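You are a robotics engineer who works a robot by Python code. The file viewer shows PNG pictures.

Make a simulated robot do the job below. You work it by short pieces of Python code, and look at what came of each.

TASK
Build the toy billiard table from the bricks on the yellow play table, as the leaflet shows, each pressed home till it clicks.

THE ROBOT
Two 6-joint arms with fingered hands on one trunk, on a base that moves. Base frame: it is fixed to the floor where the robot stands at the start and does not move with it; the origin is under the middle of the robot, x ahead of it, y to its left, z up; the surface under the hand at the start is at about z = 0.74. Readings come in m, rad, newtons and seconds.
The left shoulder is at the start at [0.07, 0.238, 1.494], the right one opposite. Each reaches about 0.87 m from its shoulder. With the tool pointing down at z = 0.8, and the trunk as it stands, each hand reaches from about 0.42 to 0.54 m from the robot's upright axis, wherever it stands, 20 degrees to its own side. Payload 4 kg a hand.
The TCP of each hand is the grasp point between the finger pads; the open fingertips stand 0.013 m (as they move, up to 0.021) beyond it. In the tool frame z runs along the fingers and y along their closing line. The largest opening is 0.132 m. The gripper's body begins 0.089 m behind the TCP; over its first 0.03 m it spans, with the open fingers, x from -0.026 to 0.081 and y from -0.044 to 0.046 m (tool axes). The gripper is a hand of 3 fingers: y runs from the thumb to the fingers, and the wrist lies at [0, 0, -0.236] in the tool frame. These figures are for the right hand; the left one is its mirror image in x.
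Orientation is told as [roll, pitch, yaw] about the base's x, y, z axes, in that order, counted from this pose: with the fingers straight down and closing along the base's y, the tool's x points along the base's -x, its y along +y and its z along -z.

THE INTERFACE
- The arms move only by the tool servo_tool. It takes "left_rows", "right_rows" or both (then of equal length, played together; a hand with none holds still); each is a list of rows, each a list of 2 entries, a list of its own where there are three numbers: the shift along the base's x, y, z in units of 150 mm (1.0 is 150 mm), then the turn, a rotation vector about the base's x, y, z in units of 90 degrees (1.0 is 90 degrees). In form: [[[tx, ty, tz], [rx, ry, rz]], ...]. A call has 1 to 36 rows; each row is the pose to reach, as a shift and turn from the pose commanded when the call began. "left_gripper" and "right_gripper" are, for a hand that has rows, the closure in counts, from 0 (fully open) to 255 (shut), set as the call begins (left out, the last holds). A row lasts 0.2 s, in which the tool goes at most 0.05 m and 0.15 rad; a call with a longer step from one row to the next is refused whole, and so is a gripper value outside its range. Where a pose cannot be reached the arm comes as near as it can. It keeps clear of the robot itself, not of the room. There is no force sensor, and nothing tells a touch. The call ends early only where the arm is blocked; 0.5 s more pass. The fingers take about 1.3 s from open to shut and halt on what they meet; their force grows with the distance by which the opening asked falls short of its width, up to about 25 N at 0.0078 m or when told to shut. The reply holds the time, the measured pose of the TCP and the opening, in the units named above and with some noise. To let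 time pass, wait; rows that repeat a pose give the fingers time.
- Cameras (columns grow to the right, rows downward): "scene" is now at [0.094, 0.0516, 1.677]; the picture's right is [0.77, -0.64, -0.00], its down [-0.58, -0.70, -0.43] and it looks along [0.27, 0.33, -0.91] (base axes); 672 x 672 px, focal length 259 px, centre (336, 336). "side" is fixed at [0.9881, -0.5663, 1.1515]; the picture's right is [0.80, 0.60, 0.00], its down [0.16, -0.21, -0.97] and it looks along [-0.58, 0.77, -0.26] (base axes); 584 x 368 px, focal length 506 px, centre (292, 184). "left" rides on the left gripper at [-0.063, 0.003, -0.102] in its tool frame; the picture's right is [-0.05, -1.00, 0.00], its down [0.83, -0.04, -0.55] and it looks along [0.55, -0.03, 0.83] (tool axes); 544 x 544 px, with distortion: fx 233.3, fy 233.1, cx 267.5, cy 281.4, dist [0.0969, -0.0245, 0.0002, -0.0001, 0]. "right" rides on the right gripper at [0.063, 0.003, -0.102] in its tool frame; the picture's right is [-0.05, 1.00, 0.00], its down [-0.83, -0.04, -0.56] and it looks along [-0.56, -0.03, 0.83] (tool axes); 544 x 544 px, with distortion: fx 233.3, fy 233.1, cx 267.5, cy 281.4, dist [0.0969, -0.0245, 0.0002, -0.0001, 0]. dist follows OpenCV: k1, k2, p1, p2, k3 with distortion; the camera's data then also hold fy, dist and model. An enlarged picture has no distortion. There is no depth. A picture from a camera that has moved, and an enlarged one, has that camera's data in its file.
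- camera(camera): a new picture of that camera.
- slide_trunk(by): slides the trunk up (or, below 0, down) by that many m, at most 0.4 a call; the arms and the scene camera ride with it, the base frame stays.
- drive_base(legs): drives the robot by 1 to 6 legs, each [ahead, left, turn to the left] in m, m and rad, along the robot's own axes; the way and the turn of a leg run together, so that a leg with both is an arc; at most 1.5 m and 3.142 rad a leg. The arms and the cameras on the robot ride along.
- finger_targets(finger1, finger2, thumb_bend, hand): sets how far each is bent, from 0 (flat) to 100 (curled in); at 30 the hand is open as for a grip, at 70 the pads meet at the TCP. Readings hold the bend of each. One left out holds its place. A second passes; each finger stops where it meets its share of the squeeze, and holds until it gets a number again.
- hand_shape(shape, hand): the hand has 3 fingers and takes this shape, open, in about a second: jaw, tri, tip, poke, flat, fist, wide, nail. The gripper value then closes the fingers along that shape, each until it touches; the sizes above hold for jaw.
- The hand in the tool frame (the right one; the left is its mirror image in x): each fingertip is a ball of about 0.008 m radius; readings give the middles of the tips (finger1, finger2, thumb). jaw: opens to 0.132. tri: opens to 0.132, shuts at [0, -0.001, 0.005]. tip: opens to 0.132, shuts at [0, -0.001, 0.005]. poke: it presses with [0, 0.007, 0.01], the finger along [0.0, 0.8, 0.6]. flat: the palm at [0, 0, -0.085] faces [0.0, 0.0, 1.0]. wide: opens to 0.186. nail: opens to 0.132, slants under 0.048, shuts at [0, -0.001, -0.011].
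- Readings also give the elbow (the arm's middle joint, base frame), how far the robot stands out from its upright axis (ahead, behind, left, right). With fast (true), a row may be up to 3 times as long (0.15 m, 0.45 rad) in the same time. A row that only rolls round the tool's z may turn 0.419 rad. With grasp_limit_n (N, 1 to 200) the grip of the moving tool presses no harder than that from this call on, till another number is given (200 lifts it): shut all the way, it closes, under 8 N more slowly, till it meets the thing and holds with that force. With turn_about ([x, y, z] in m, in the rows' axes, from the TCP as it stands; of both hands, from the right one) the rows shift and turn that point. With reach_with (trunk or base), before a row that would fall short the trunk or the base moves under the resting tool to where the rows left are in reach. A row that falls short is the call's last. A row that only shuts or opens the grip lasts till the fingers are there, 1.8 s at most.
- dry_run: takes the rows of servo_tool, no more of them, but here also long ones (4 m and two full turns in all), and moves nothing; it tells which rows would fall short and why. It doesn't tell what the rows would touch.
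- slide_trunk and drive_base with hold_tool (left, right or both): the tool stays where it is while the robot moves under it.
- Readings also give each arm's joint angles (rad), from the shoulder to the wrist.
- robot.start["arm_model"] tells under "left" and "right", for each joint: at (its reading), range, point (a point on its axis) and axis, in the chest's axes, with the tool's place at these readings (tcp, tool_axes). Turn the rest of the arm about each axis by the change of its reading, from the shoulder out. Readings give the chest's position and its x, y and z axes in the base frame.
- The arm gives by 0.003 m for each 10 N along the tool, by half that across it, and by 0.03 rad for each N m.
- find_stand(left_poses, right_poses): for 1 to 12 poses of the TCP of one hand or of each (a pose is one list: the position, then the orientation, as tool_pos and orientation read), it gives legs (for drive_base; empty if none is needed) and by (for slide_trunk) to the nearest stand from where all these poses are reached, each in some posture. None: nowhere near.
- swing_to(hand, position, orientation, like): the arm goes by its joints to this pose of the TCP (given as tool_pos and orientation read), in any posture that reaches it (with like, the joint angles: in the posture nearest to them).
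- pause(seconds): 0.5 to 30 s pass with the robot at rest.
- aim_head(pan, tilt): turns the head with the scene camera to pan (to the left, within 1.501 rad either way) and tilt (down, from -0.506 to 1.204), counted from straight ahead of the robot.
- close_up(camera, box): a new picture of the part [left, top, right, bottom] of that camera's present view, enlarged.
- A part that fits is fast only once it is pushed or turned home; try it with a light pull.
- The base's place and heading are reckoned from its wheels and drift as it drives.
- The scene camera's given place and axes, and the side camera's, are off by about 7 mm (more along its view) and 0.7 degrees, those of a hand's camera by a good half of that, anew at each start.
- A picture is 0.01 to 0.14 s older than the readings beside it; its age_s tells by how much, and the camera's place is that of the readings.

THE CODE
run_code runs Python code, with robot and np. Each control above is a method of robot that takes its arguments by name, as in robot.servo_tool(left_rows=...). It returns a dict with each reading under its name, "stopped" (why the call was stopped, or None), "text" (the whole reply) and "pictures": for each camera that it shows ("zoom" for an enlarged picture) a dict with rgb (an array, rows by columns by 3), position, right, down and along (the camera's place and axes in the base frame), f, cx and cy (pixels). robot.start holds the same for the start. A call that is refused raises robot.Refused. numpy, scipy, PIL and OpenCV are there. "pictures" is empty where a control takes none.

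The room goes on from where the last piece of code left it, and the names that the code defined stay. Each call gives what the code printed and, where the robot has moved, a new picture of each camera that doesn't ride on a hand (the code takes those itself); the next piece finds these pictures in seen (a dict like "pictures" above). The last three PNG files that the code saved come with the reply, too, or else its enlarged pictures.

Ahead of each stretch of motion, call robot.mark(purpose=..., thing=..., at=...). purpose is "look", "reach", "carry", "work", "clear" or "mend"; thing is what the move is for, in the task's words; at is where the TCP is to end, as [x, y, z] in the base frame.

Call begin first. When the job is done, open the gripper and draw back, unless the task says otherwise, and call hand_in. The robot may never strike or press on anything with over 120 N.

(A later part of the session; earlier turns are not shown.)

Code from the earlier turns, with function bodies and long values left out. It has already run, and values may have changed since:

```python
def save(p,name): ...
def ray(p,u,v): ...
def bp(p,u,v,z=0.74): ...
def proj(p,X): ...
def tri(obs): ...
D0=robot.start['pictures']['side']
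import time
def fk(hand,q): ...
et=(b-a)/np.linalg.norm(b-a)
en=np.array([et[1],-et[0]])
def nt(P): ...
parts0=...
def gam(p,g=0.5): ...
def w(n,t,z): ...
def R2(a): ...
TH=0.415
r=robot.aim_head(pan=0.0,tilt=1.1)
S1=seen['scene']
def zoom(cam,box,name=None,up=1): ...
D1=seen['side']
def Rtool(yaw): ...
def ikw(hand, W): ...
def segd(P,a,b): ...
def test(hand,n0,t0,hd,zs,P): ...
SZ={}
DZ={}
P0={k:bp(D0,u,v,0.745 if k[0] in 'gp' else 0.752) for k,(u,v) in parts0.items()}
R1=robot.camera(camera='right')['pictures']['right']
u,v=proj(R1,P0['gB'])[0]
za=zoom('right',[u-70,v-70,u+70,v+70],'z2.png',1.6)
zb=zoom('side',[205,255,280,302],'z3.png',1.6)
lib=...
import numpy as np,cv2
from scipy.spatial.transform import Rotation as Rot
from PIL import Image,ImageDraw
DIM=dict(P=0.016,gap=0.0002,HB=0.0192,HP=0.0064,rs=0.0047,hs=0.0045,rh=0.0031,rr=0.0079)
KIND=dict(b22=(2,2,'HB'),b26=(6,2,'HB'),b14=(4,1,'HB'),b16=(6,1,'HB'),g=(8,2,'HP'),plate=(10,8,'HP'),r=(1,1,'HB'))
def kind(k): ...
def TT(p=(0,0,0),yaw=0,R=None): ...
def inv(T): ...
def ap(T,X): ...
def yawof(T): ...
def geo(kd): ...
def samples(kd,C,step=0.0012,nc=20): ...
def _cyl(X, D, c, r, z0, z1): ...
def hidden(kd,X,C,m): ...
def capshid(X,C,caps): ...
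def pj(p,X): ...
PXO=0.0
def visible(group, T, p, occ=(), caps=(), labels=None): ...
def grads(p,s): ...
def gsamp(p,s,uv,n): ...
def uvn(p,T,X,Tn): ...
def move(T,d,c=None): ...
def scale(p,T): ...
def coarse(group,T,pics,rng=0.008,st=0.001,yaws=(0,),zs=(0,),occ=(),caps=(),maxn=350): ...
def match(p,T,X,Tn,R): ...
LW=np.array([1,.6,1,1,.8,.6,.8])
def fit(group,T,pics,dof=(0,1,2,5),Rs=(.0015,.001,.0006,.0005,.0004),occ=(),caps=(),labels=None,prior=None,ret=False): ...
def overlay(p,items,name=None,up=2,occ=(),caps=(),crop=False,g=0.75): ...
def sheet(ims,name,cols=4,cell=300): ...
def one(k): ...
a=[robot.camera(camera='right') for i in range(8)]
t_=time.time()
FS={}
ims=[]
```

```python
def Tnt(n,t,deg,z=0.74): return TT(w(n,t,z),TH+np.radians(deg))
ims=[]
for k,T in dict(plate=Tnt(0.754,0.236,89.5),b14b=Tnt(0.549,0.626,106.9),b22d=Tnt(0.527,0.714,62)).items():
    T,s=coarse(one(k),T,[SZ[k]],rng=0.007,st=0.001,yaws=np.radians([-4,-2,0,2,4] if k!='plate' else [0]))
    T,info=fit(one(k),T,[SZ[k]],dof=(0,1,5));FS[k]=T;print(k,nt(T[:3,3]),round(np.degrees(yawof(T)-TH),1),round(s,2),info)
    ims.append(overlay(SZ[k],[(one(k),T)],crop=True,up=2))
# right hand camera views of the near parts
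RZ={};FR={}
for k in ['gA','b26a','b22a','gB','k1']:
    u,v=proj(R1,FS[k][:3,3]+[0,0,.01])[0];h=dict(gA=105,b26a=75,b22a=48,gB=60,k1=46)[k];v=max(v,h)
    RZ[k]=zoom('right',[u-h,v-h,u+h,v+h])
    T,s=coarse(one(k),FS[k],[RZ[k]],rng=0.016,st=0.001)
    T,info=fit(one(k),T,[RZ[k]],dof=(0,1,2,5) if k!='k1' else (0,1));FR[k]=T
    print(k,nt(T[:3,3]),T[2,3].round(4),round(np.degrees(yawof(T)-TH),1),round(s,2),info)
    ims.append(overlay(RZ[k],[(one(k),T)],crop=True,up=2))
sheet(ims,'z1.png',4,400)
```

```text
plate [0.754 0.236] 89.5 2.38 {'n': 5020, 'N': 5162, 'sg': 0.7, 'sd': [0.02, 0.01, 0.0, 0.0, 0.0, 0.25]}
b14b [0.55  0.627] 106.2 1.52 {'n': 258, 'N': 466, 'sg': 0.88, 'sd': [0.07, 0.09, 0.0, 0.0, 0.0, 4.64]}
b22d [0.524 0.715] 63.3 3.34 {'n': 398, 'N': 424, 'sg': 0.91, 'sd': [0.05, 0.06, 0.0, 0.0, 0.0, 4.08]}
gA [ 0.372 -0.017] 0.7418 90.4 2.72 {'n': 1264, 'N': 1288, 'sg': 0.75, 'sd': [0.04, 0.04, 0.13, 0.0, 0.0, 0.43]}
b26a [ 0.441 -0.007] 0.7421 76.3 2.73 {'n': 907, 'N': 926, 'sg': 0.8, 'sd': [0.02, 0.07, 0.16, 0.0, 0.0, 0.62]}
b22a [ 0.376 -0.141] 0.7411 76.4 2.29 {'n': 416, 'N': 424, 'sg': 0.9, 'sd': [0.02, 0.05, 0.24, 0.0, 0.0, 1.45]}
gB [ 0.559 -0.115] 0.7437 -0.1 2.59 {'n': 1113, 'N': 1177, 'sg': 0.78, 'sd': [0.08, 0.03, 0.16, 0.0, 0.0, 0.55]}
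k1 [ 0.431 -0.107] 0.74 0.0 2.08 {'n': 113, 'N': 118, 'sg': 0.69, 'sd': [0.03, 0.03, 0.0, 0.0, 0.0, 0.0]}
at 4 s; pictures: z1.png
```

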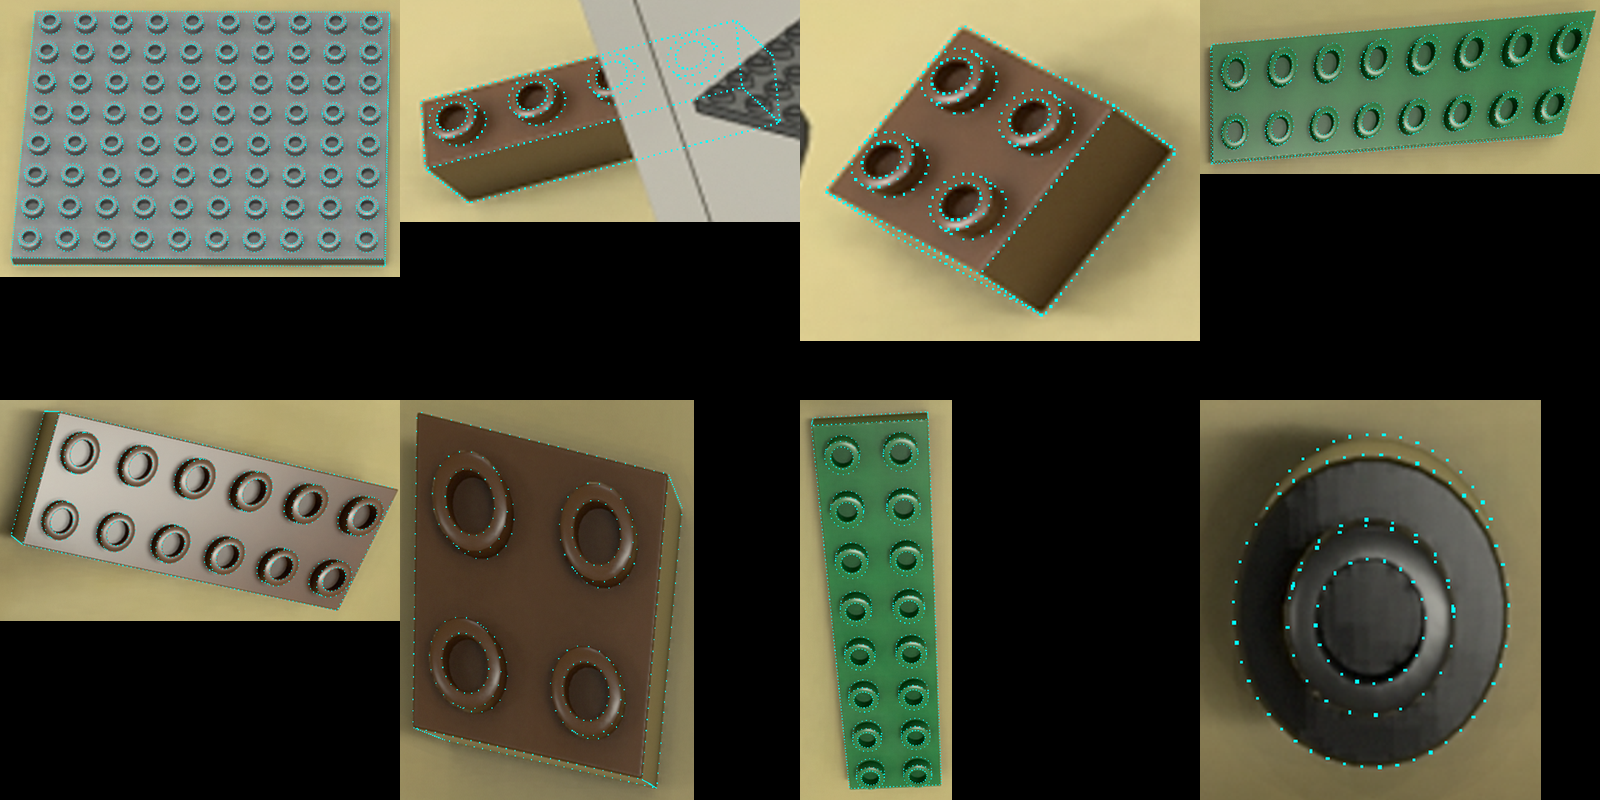

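```python
FD={};data=[]
DZ['b22a']=zb
for k in ['b22a','gA','b26a','gB','b16a','b14a','b22b','plate','k1','k2']:
    T=FS[k].copy();T[:3,3]+=np.r_[0.008*et,0]
    T,s=coarse(one(k),T,[DZ[k]],rng=0.008,st=0.001)
    T,info=fit(one(k),T,[DZ[k]],dof=(0,1,5) if kind(k)!='r' else (0,1));FD[k]=T
    print(k,nt(T[:3,3]),round(np.degrees(yawof(T)-TH),1),round(s,2),info)
    data.append([k,DZ[k],T,[0,1,5] if kind(k)!='r' else [0,1]])
for k in RZ: data.append([k,RZ[k],FR[k],[0,1,2,5] if kind(k)!='r' else [0,1]])
names=['gap','HB','HP','rs','hs','rh','rr']
def dX(kd,X,L):
    a,b,h,st=geo(kd);D={n:np.zeros_like(X) for n in names};Hn=KIND[kd][2]
    D[Hn][:,2]=np.where(L==1,0,np.where(L==2,X[:,2]/h,1))
    D['hs'][:,2]=np.where((L==3)|(L==4),1,np.where(L==6,(X[:,2]-h)/DIM['hs'],0))
    c=st[np.argmin(np.linalg.norm(X[:,None,:2]-st[None],axis=2),1)];rad=X[:,:2]-c;rad/=np.linalg.norm(rad,axis=1)[:,None]
    D['rs'][:,:2]=rad*np.isin(L,[3,5,6])[:,None];D['rh'][:,:2]=rad*(L==4)[:,None]
    if kd=='r':D['rr'][:,:2]=rad*(L<=2)[:,None]
    else:
        D['gap'][:,0]=-.5*np.sign(X[:,0])*(np.abs(np.abs(X[:,0])-a)<1e-6)*(L<=2);D['gap'][:,1]=-.5*np.sign(X[:,1])*(np.abs(np.abs(X[:,1])-b)<1e-6)*(L<=2)
    return D
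def dimfit(data,its=4):
  for it in range(its):
    A=np.zeros((7,7));B=np.zeros(7)
    for d in data:
        k,p,T,dof=d;T,info=fit(one(k),T,[p],dof=dof,Rs=(.0008,.0006),ret=True);d[2]=T
        p,X,q,n,wt,L=info['M'][0];f=lambda T,X:((pj(p,ap(T,X))-q)*n).sum(1);r=f(T,X);W=wt/(1+(r/1.2)**2)
        Jp=np.stack([(f(move(T,np.eye(6)[j]*1e-5),X)-r)/1e-5 for j in dof],1);D=dX(kind(k),X,L)
        Jd=np.stack([(f(T,X+1e-5*D[n_])-r)/1e-5 for n_ in names],1)
        Jd=Jd-Jp@np.linalg.solve(Jp.T@(W[:,None]*Jp),Jp.T@(W[:,None]*Jd));A+=Jd.T@(W[:,None]*Jd);B-=Jd.T@(W*r)
    x=np.linalg.solve(A+1e3*np.eye(7),B)
    for n_,v in zip(names,x):DIM[n_]+=v
    print({n_:round(DIM[n_]*1e3,2) for n_ in names},info['sg'])
dimfit(data,5)
sheet([overlay(d[1],[(one(d[0]),d[2])],crop=True,up=3) for d in data[:12]],'z1.png',4,400)
```

```text
b22a [ 0.375 -0.142] 76.9 3.09 {'n': 382, 'N': 398, 'sg': 1.03, 'sd': [0.07, 0.07, 0.0, 0.0, 0.0, 4.47]}
gA [ 0.371 -0.018] 90.7 2.94 {'n': 1141, 'N': 1221, 'sg': 0.79, 'sd': [0.04, 0.06, 0.0, 0.0, 0.0, 0.79]}
b26a [ 0.439 -0.008] 76.4 2.96 {'n': 904, 'N': 958, 'sg': 0.85, 'sd': [0.05, 0.07, 0.0, 0.0, 0.0, 1.29]}
gB [ 0.559 -0.116] 0.1 3.17 {'n': 1134, 'N': 1208, 'sg': 0.83, 'sd': [0.04, 0.04, 0.0, 0.0, 0.0, 1.22]}
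b16a [ 0.674 -0.073] 108.5 3.42 {'n': 596, 'N': 629, 'sg': 0.74, 'sd': [0.05, 0.07, 0.0, 0.0, 0.0, 0.96]}
b14a [0.737 0.059] 39.5 3.49 {'n': 396, 'N': 433, 'sg': 0.56, 'sd': [0.04, 0.08, 0.0, 0.0, 0.0, 2.45]}
b22b [ 0.759 -0.03 ] -0.5 3.44 {'n': 372, 'N': 397, 'sg': 0.58, 'sd': [0.04, 0.08, 0.0, 0.0, 0.0, 2.65]}
plate [0.752 0.249] 89.7 2.19 {'n': 4050, 'N': 4567, 'sg': 1.04, 'sd': [0.03, 0.05, 0.0, 0.0, 0.0, 0.54]}
k1 [ 0.43  -0.107] 0.0 3.14 {'n': 131, 'N': 148, 'sg': 1.28, 'sd': [0.2, 0.22, 0.0, 0.0, 0.0, 0.0]}
k2 [0.562 0.037] 0.0 3.91 {'n': 138, 'N': 150, 'sg': 1.13, 'sd': [0.18, 0.27, 0.0, 0.0, 0.0, 0.0]}
{'gap': np.float64(0.3), 'HB': np.float64(18.99), 'HP': np.float64(6.45), 'rs': np.float64(4.65), 'hs': np.float64(4.36), 'rh': np.float64(3.01), 'rr': np.float64(7.81)} 0.74
{'gap': np.float64(0.34), 'HB': np.float64(18.97), 'HP': np.float64(6.47), 'rs': np.float64(4.63), 'hs': np.float64(4.3), 'rh': np.float64(2.98), 'rr': np.float64(7.8)} 0.86
{'gap': np.float64(0.37), 'HB': np.float64(18.98), 'HP': np.float64(6.48), 'rs': np.float64(4.62), 'hs': np.float64(4.28), 'rh': np.float64(2.97), 'rr': np.float64(7.79)} 1.12
{'gap': np.float64(0.38), 'HB': np.float64(18.98), 'HP': np.float64(6.48), 'rs': np.float64(4.62), 'hs': np.float64(4.28), 'rh': np.float64(2.96), 'rr': np.float64(7.79)} 1.25
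{'gap': np.float64(0.38), 'HB': np.float64(18.99), 'HP': np.float64(6.48), 'rs': np.float64(4.62), 'hs': np.float64(4.27), 'rh': np.float64(2.96), 'rr': np.float64(7.79)} 1.35
at 4 s; pictures: z1.png
```

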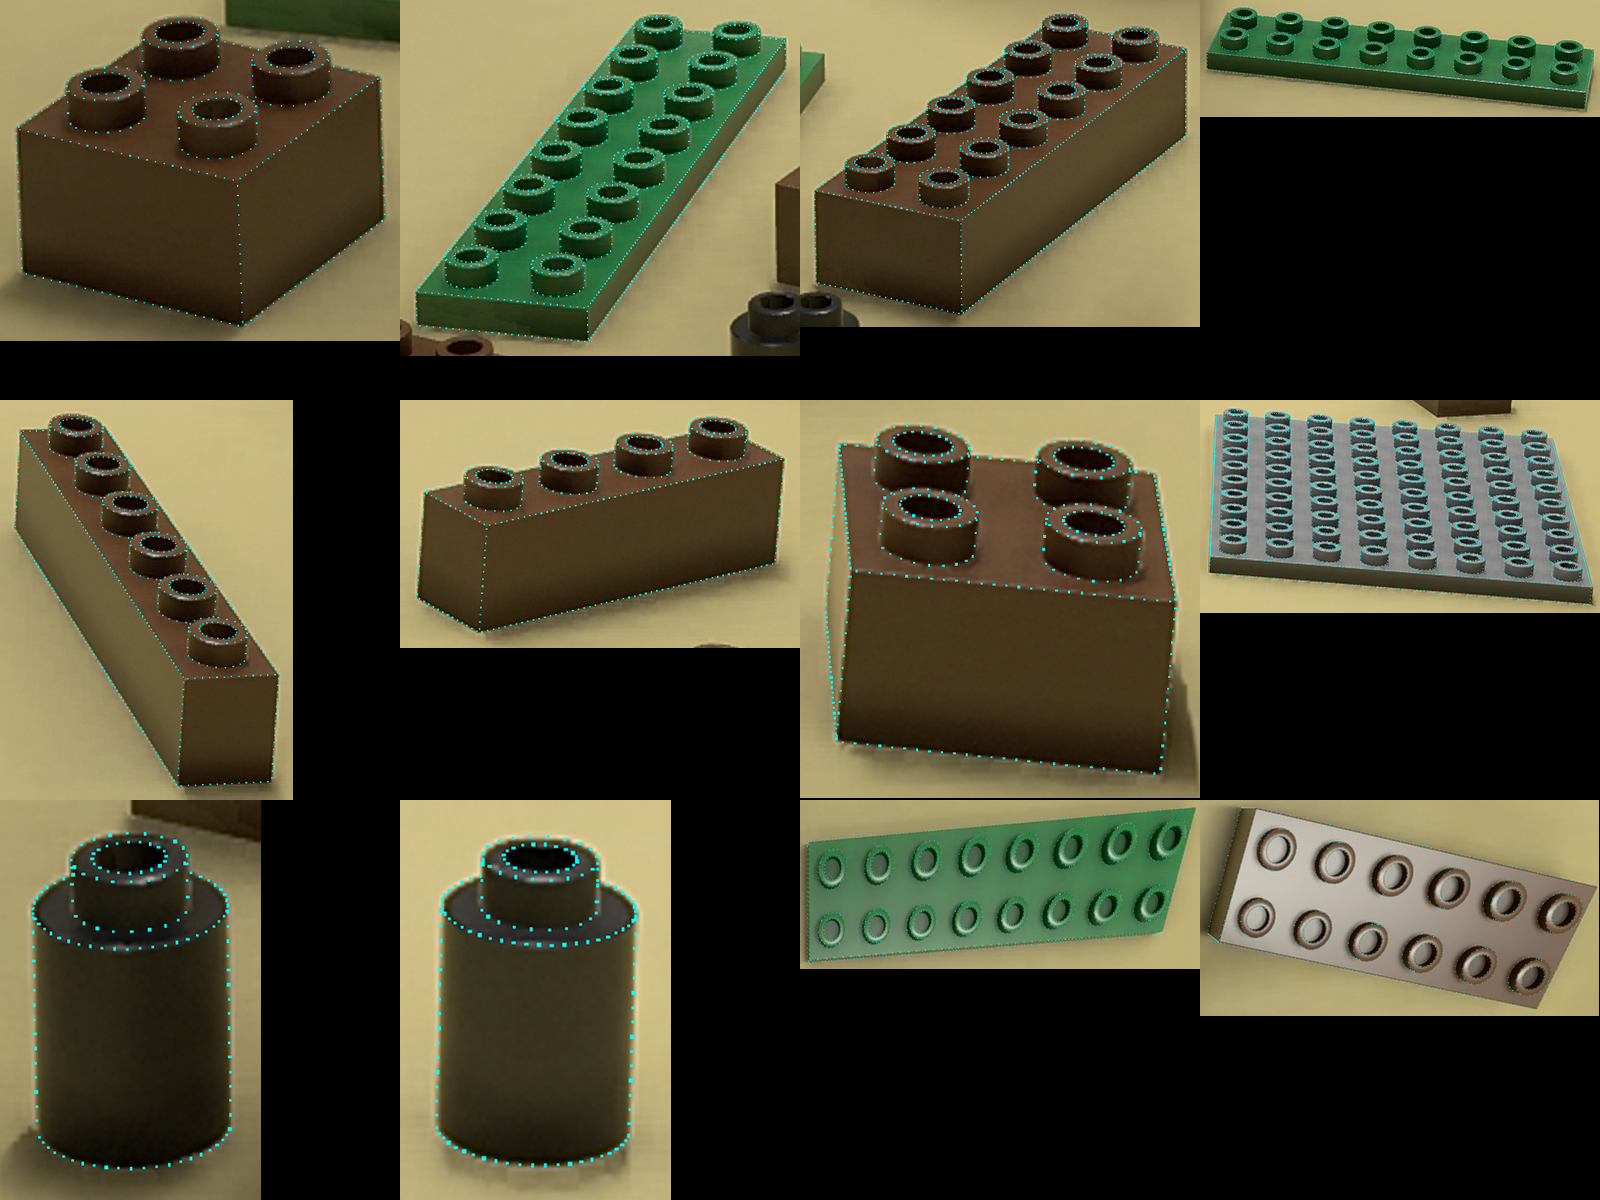

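```python
DIM.update(gap=0.0003,HB=0.0192,HP=0.0064,rs=0.00465,hs=0.00435,rh=0.0030,rr=0.00782)
ST=r  # last readings
def goto_base(n,t,hd,**kw):
    global ST
    x,y,h=ST['robot x, y, heading'];D=R2(-h)@(n*en+t*et-np.array([x,y]));da=TH+hd-h
    v=R2(-da/2)@D/np.sinc(da/2/np.pi)
    ST=robot.drive_base(legs=[[float(v[0]),float(v[1]),float(da)]],**kw);return ST
robot.mark(purpose="reach",thing="brown 2x2 brick",at=w(0.685,0.005,0.90))
goto_base(0.255,0.243,0.0);print(ST['text'])
za=zoom('side',[60,130,300,330],'z1.png',1.6)
```

```text
time_s: 6.3
left_tool_pos: [0.2683, 0.9337, 1.0686]
left_orientation: [-0.003, 0.003, 0.413]
left_finger_gap: 0.1319
left_shape: jaw
left_bend: [30.0, 30.0, 30.0]
left_fingertips: [[-0.012, 0.0741, 0.0051], [0.0127, 0.0741, 0.0052], [0.0002, -0.0747, 0.0037]]
left_joint angles: [-0.431, 1.391, 0.0, 1.834, -1.861, 1.201, -1.292]
left_elbow: [-0.018, 0.8625, 1.4312]
right_tool_pos: [0.6274, 0.2859, 0.9018]
right_orientation: [-0.003, 0.004, 0.414]
right_finger_gap: 0.1319
right_shape: jaw
right_bend: [30.0, 30.0, 30.0]
right_fingertips: [[0.0119, 0.0736, 0.0056], [-0.0123, 0.0743, 0.0049], [-0.0005, -0.0757, 0.0042]]
right_joint angles: [0.052, 0.0, 0.0, 1.497, 0.0, -1.55, -1.571]
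right_elbow: [0.335, 0.1587, 1.1784]
trunk travel left (down, up): [-0.94, 0.0]
robot x, y, heading: [0.139, 0.3282, 0.418]
stands out: [0.471, 0.265, 0.622, 0.322]
chest position: [0.1379, 0.3314, 1.4933]
chest axes: [[0.9158, 0.4016, -0.0028], [-0.4016, 0.9158, -0.0018], [0.0019, 0.0028, 1.0]]
head pan, tilt: [-0.002, 1.1]
at 6 s; pictures: scene, side, z1.png
```

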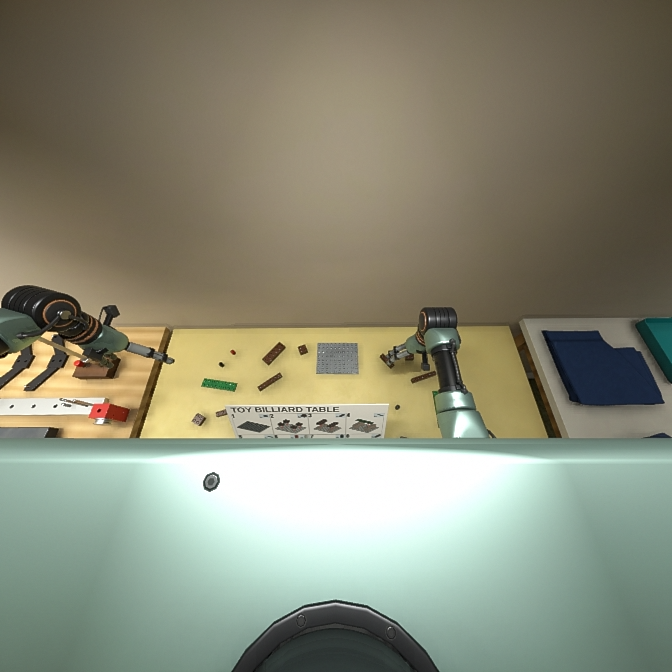

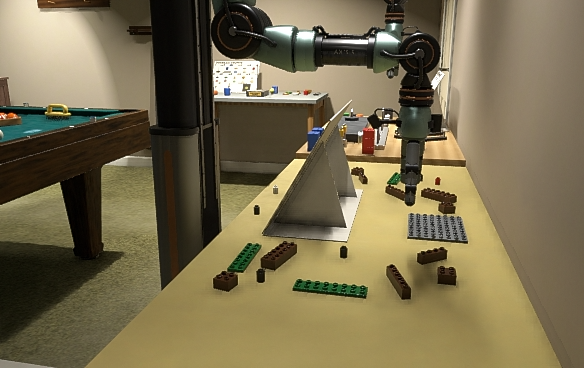

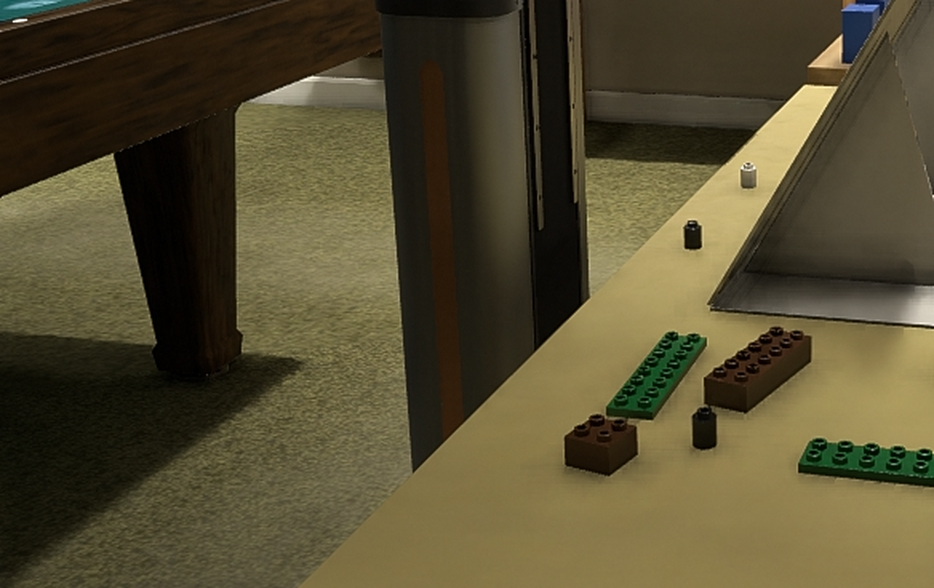

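```python
def Ttool(st,hand):
    r_,p_,y_=st[hand+'_orientation'];return TT(st[hand+'_tool_pos'],R=Rot.from_euler('xyz',[r_,p_,y_]).as_matrix()@np.diag([-1.,1,-1]))
def Tcam(p):
    R=np.stack([p['right'],p['down'],p['along']],1);U,_,V=np.linalg.svd(R);return TT(p['position'],R=U@V)
S2=seen['scene'];ST2=ST
SZ2={};FS2={}
for k in ['plate','b22c','b26b','b16b','red','k3','gC','b22d','b14b','k2']:
    u,v=proj(S2,FS[k][:3,3])[0];SZ2[k]=zoom('scene',[u-30,v-30,u+30,v+30])
    T,s=coarse(one(k),FS[k],[SZ2[k]],rng=0.0075,st=0.00125)
    T,info=fit(one(k),T,[SZ2[k]],dof=(0,1) if kind(k)=='r' else (0,1,5));FS2[k]=T
    print(k,nt(T[:3,3]),nt(T[:3,3]-FS[k][:3,3]),round(np.degrees(yawof(T)-TH),1),round(s,2),info['sg'])
R2p=robot.camera(camera='right')['pictures']['right'];save(R2p,'z1.png')
print(inv(Ttool(ST,'right'))@Tcam(R2p))
tips=ap(Ttool(ST,'right'),np.array(ST['right_fingertips']))
def ball(im,p,c,r,up):
    d=ImageDraw.Draw(im);a=c-p['position'];D=np.linalg.norm(a);a/=D;e1=np.cross(a,[1,0,0]);e1/=np.linalg.norm(e1);e2=np.cross(a,e1)
    t=np.linspace(0,6.283,60)[:,None];X=c-a*r*r/D+r*np.sqrt(1-r*r/D/D)*(np.cos(t)*e1+np.sin(t)*e2)
    for u,v in pj(p,X)*up:d.ellipse([u-1,v-1,u+1,v+1],fill=(0,255,255))
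FT=[]
for nm,c in (('z2.png',tips[:2].mean(0)),('z3.png',tips[2])):
    u,v=proj(R2p,c)[0];p=zoom('right',[u-65,v-60,u+65,v+70]);FT.append(p);im=gam(p,.6).resize((870,870),Image.BICUBIC)
    for c in tips:ball(im,p,c,0.008,870/544)
    im.save(nm)
```

```text
plate [0.756 0.24 ] [0.002 0.003] 89.6 1.98 0.64
b22c [0.788 0.375] [0.002 0.004] 22.1 2.74 0.44
b26b [0.773 0.486] [0.002 0.004] 141.4 2.85 0.47
b16b [0.66  0.489] [0.002 0.004] 125.8 2.71 0.48
red [0.778 0.646] [0.002 0.005] 0.0 3.65 0.92
k3 [0.727 0.681] [0.002 0.004] 0.0 4.04 0.95
gC [0.65  0.676] [0.002 0.005] 81.3 3.16 0.63
b22d [0.526 0.719] [0.001 0.004] 63.5 2.68 0.9
b14b [0.551 0.631] [0.002 0.004] 106.5 1.62 0.76
k2 [0.566 0.029] [0.002 0.002] 0.0 2.84 0.49
[[-5.30369750e-02 -8.29673592e-01 -5.55723682e-01  6.23724832e-02]
 [ 9.98592462e-01 -4.38333990e-02 -2.98618007e-02  2.34942849e-03]
 [ 4.16289571e-04 -5.56525259e-01  8.30830586e-01 -1.00958821e-01]
 [ 0.00000000e+00  0.00000000e+00  0.00000000e+00  1.00000000e+00]]
at 6 s; pictures: z1.png, z2.png, z3.png
```

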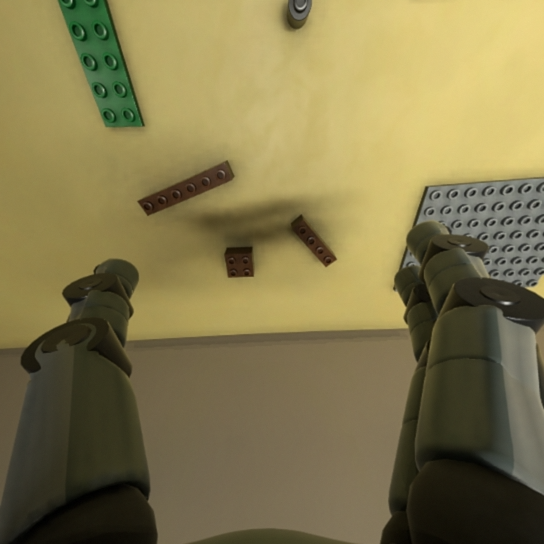

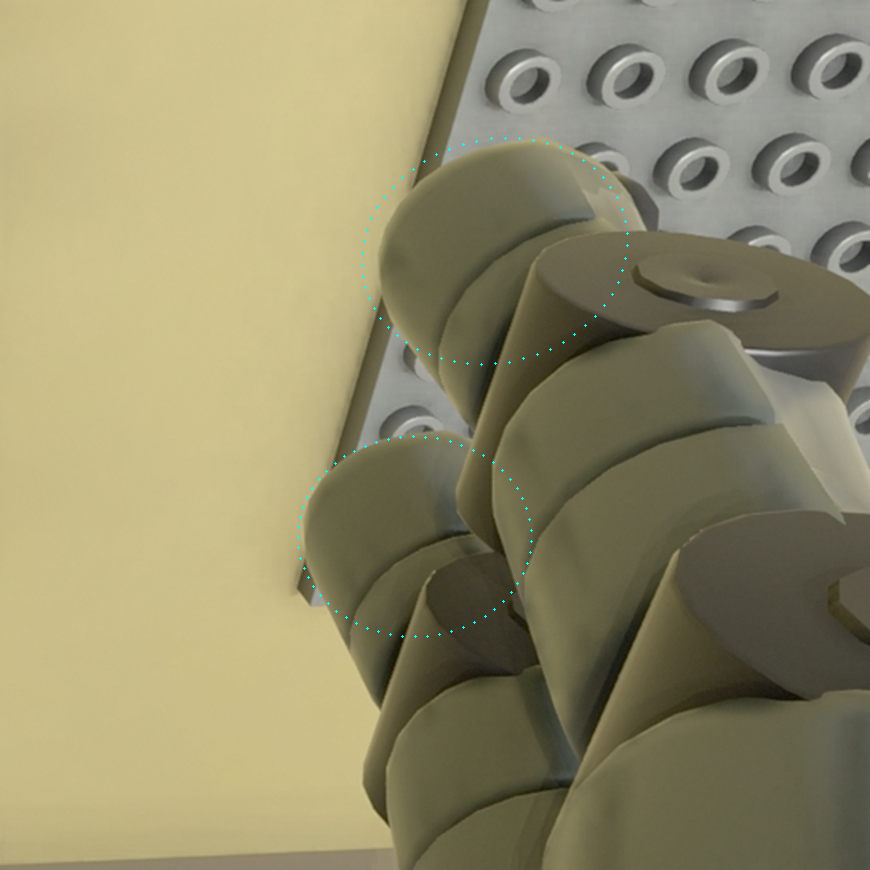

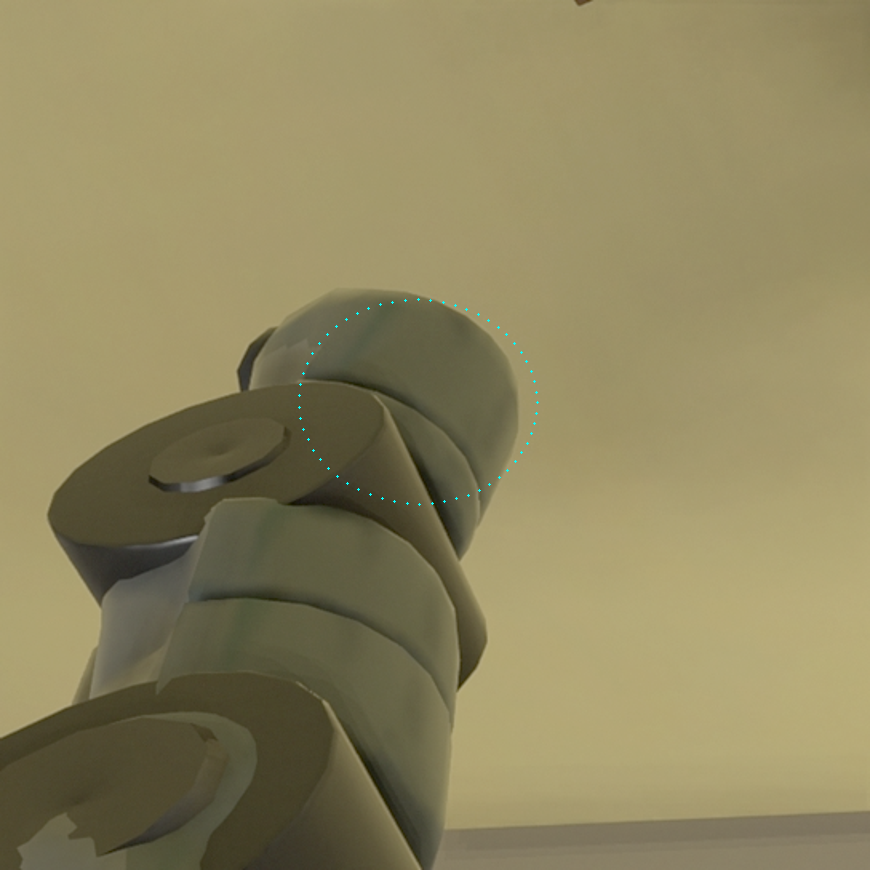

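```python
RZ2={}
for k in ['b22b','b14a','b16a','gB','plate']:
    u,v=proj(R2p,FS[k][:3,3]+[0,0,.01])[0];h=dict(b22b=46,b14a=46,b16a=60,gB=75,plate=75)[k];v=max(v,h);u=min(u,544-h)
    RZ2[k]=zoom('right',[u-h,v-h,u+h,v+h])
A=[]
for i in range(3):
    s=robot.pause(seconds=0.5);p=robot.camera(camera='right')['pictures']['right'];sc=robot.camera(camera='scene')['pictures']['scene']
    print(s['right_tool_pos'],s['right_orientation'],p['position'],p['along'],p['right'],s['robot x, y, heading'],s['chest position'],sc['position'],s['right_joint angles'])
print(R2p['position'],R2p['along'],R2p['right'])
```

```text
Traceback (most recent call last):
  File "code20", line 5, in <module>
    RZ2[k]=zoom('right',[u-h,v-h,u+h,v+h])
           ~~~~^^^^^^^^^^^^^^^^^^^^^^^^^^^
  File "code9", line 4, in zoom
    p=robot.close_up(camera=cam,box=[float(b) for b in box])['pictures']['zoom']
      ~~~~~~~~~~~~~~^^^^^^^^^^^^^^^^^^^^^^^^^^^^^^^^^^^^^^^^
Refused: -7.012854952827013 is not a number from 0 to 544
at 6 s; pictures: 112_zoom.png, 113_zoom.png, 114_zoom.png
```

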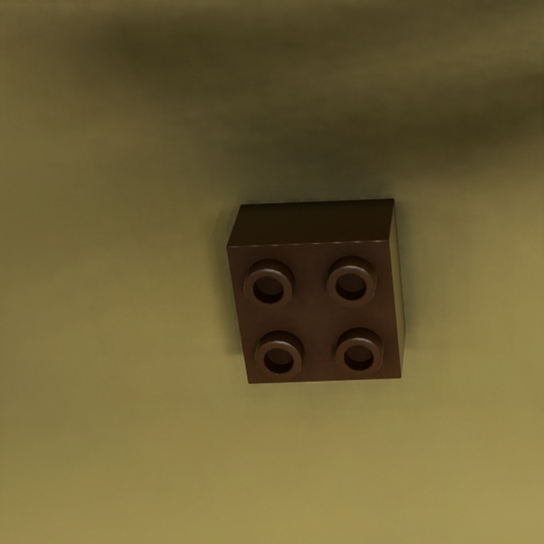

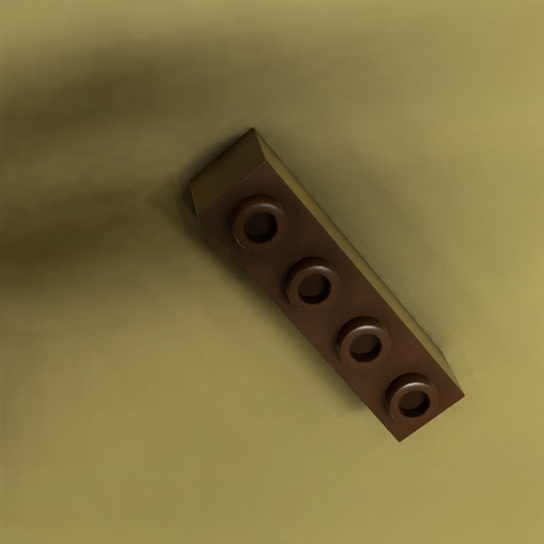

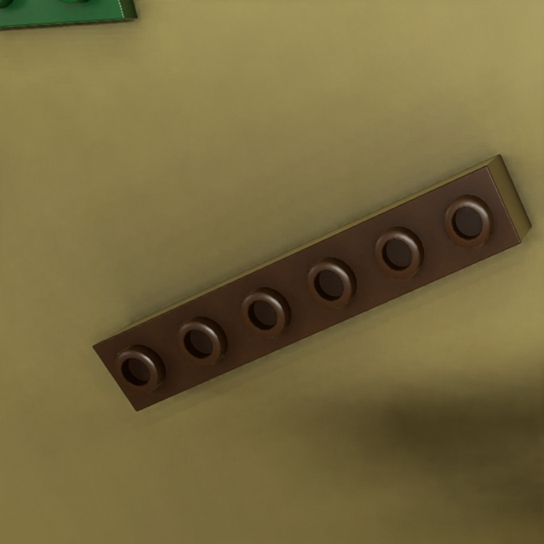

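```python
SZE=dict(scene=(672,672),side=(584,368),left=(544,544),right=(544,544))
def zat(cam,u,v,h):
    W,H=SZE[cam];hv=h*H/W;u=np.clip(u,h,W-h);v=np.clip(v,hv,H-hv)
    return zoom(cam,[max(0,u-h),max(0,v-hv),min(W,u+h),min(H,v+hv)])
for k in ['gB','plate']:
    u,v=proj(R2p,FS[k][:3,3]+[0,0,.01])[0];RZ2[k]=zat('right',u,v,75)
for i in range(3):
    s=robot.pause(seconds=0.5);p=robot.camera(camera='right')['pictures']['right'];sc=robot.camera(camera='scene')['pictures']['scene']
    print(s['right_tool_pos'],s['right_orientation'],p['position'],p['along'],p['right'],s['robot x, y, heading'],s['chest position'],sc['position'],s['right_joint angles'])
print(R2p['position'],R2p['along'],R2p['right'])
ST=s
```

```text
[0.6274, 0.2847, 0.9015] [-0.003, 0.002, 0.414] [0.5687 0.2638 1.0038] [ 0.518   0.1933 -0.8333] [-0.3537  0.9353 -0.003 ] [0.1389, 0.328, 0.418] [0.1375, 0.3311, 1.4949] [0.2444 0.378  1.679 ] [0.052, 0.0, 0.0, 1.496, -0.002, -1.55, -1.571]
[0.6258, 0.2839, 0.9013] [-0.001, 0.002, 0.414] [0.5679 0.2632 1.0039] [ 0.5176  0.1931 -0.8336] [-0.3526  0.9357 -0.0022] [0.1389, 0.328, 0.418] [0.1365, 0.3287, 1.4948] [0.2438 0.377  1.679 ] [0.052, 0.0, 0.0, 1.497, 0.0, -1.55, -1.571]
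[0.626, 0.2841, 0.9014] [-0.001, 0.002, 0.414] [0.5681 0.2634 1.0039] [ 0.5177  0.1932 -0.8335] [-0.3526  0.9357 -0.0021] [0.1389, 0.3281, 0.418] [0.1366, 0.3289, 1.4948] [0.244  0.3772 1.679 ] [0.052, 0.0, 0.0, 1.497, 0.0, -1.55, -1.571]
[0.5696 0.2634 1.003 ] [ 0.5187  0.1926 -0.8329] [-0.3531  0.9356 -0.0036]
at 8 s; pictures: scene, side, 115_zoom.png, 116_zoom.png
```

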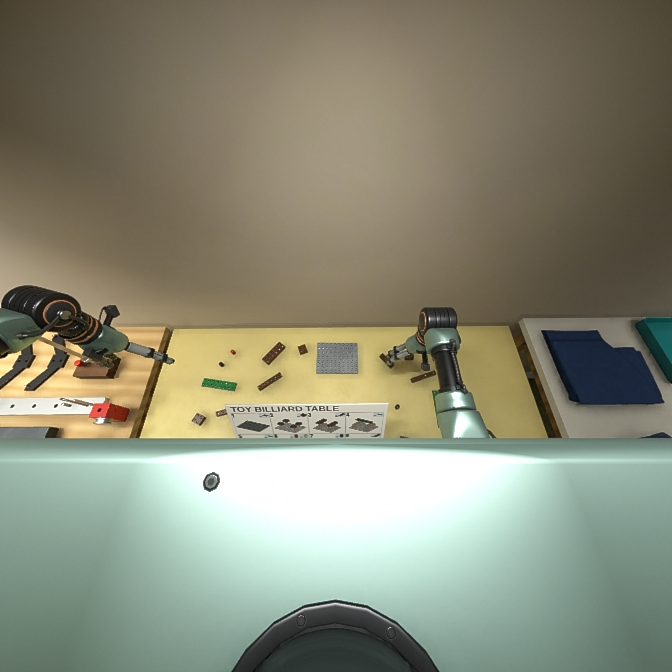

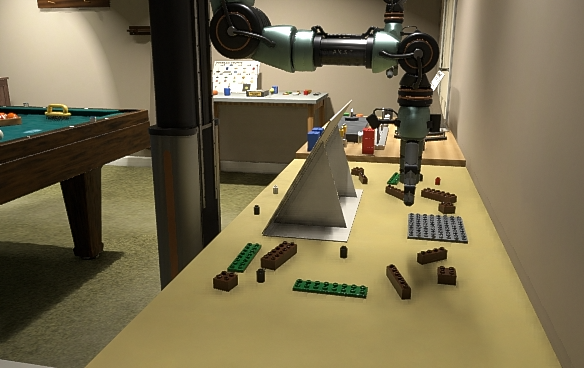

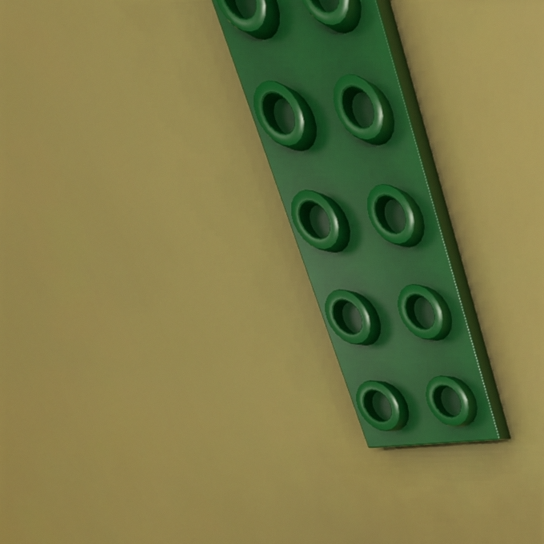

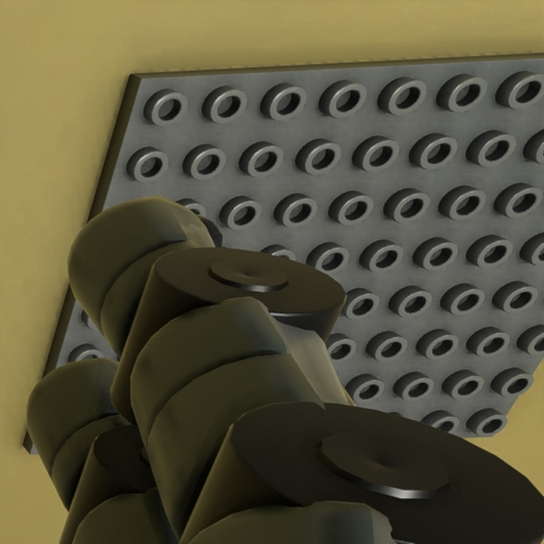

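```python
TCAM={}
TCAM['right']=inv(Ttool(s,'right'))@Tcam(p);print(TCAM['right'].round(4))
pl=robot.camera(camera='left')['pictures']['left'];TCAM['left']=inv(Ttool(s,'left'))@Tcam(pl);print(TCAM['left'].round(4))
for k in ['b22b','b14a','b16a','gB','plate']:
    u,v=proj(p,FS[k][:3,3]+[0,0,.01])[0];RZ2[k]=zat('right',u,v,dict(b22b=46,b14a=46,b16a=60,gB=75,plate=75)[k])
ST2=s
robot.mark(purpose="reach",thing="brown 2x2 brick",at=[float(x) for x in ST['right_tool_pos']])
ST=robot.drive_base(legs=[[0,0,0.5]],hold_tool="right");print(ST['text'])
save(robot.camera(camera='right')['pictures']['right'],'z1.png')
```

```text
[[-0.0536 -0.8312 -0.5533  0.0615]
 [ 0.9986 -0.0441 -0.0305  0.0042]
 [ 0.001  -0.5542  0.8324 -0.1024]
 [ 0.      0.      0.      1.    ]]
[[-5.260e-02  8.300e-01  5.553e-01 -6.180e-02]
 [-9.986e-01 -4.320e-02 -3.000e-02  5.200e-03]
 [-9.000e-04 -5.561e-01  8.311e-01 -1.027e-01]
 [ 0.000e+00  0.000e+00  0.000e+00  1.000e+00]]
time_s: 12.5
left_tool_pos: [-0.0349, 0.9225, 1.0702]
left_orientation: [-0.001, 0.001, 0.903]
left_finger_gap: 0.1319
left_shape: jaw
left_bend: [30.0, 30.0, 30.0]
left_fingertips: [[-0.012, 0.0741, 0.0051], [0.0127, 0.0741, 0.0052], [0.0002, -0.0747, 0.0037]]
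left_joint angles: [-0.428, 1.386, 0.0, 1.833, -1.862, 1.206, -1.295]
left_elbow: [-0.255, 0.7294, 1.427]
right_tool_pos: [0.6262, 0.2776, 0.9024]
right_orientation: [-0.007, 0.002, 0.4]
right_finger_gap: 0.1319
right_shape: jaw
right_bend: [30.0, 30.0, 30.0]
right_fingertips: [[0.0119, 0.0736, 0.0056], [-0.0123, 0.0743, 0.0049], [-0.0005, -0.0757, 0.0042]]
right_joint angles: [-0.51, 0.688, 0.0, 1.798, 0.621, -1.246, -0.915]
right_elbow: [0.4661, 0.0353, 1.2664]
trunk travel left (down, up): [-0.94, 0.0]
robot x, y, heading: [0.1332, 0.328, 0.905]
stands out: [0.449, 0.258, 0.619, 0.512]
chest position: [0.1365, 0.3286, 1.4946]
chest axes: [[0.6195, 0.785, -0.0011], [-0.785, 0.6195, -0.0004], [0.0004, 0.0011, 1.0]]
head pan, tilt: [-0.002, 1.1]
at 13 s; pictures: scene, side, z1.png
```

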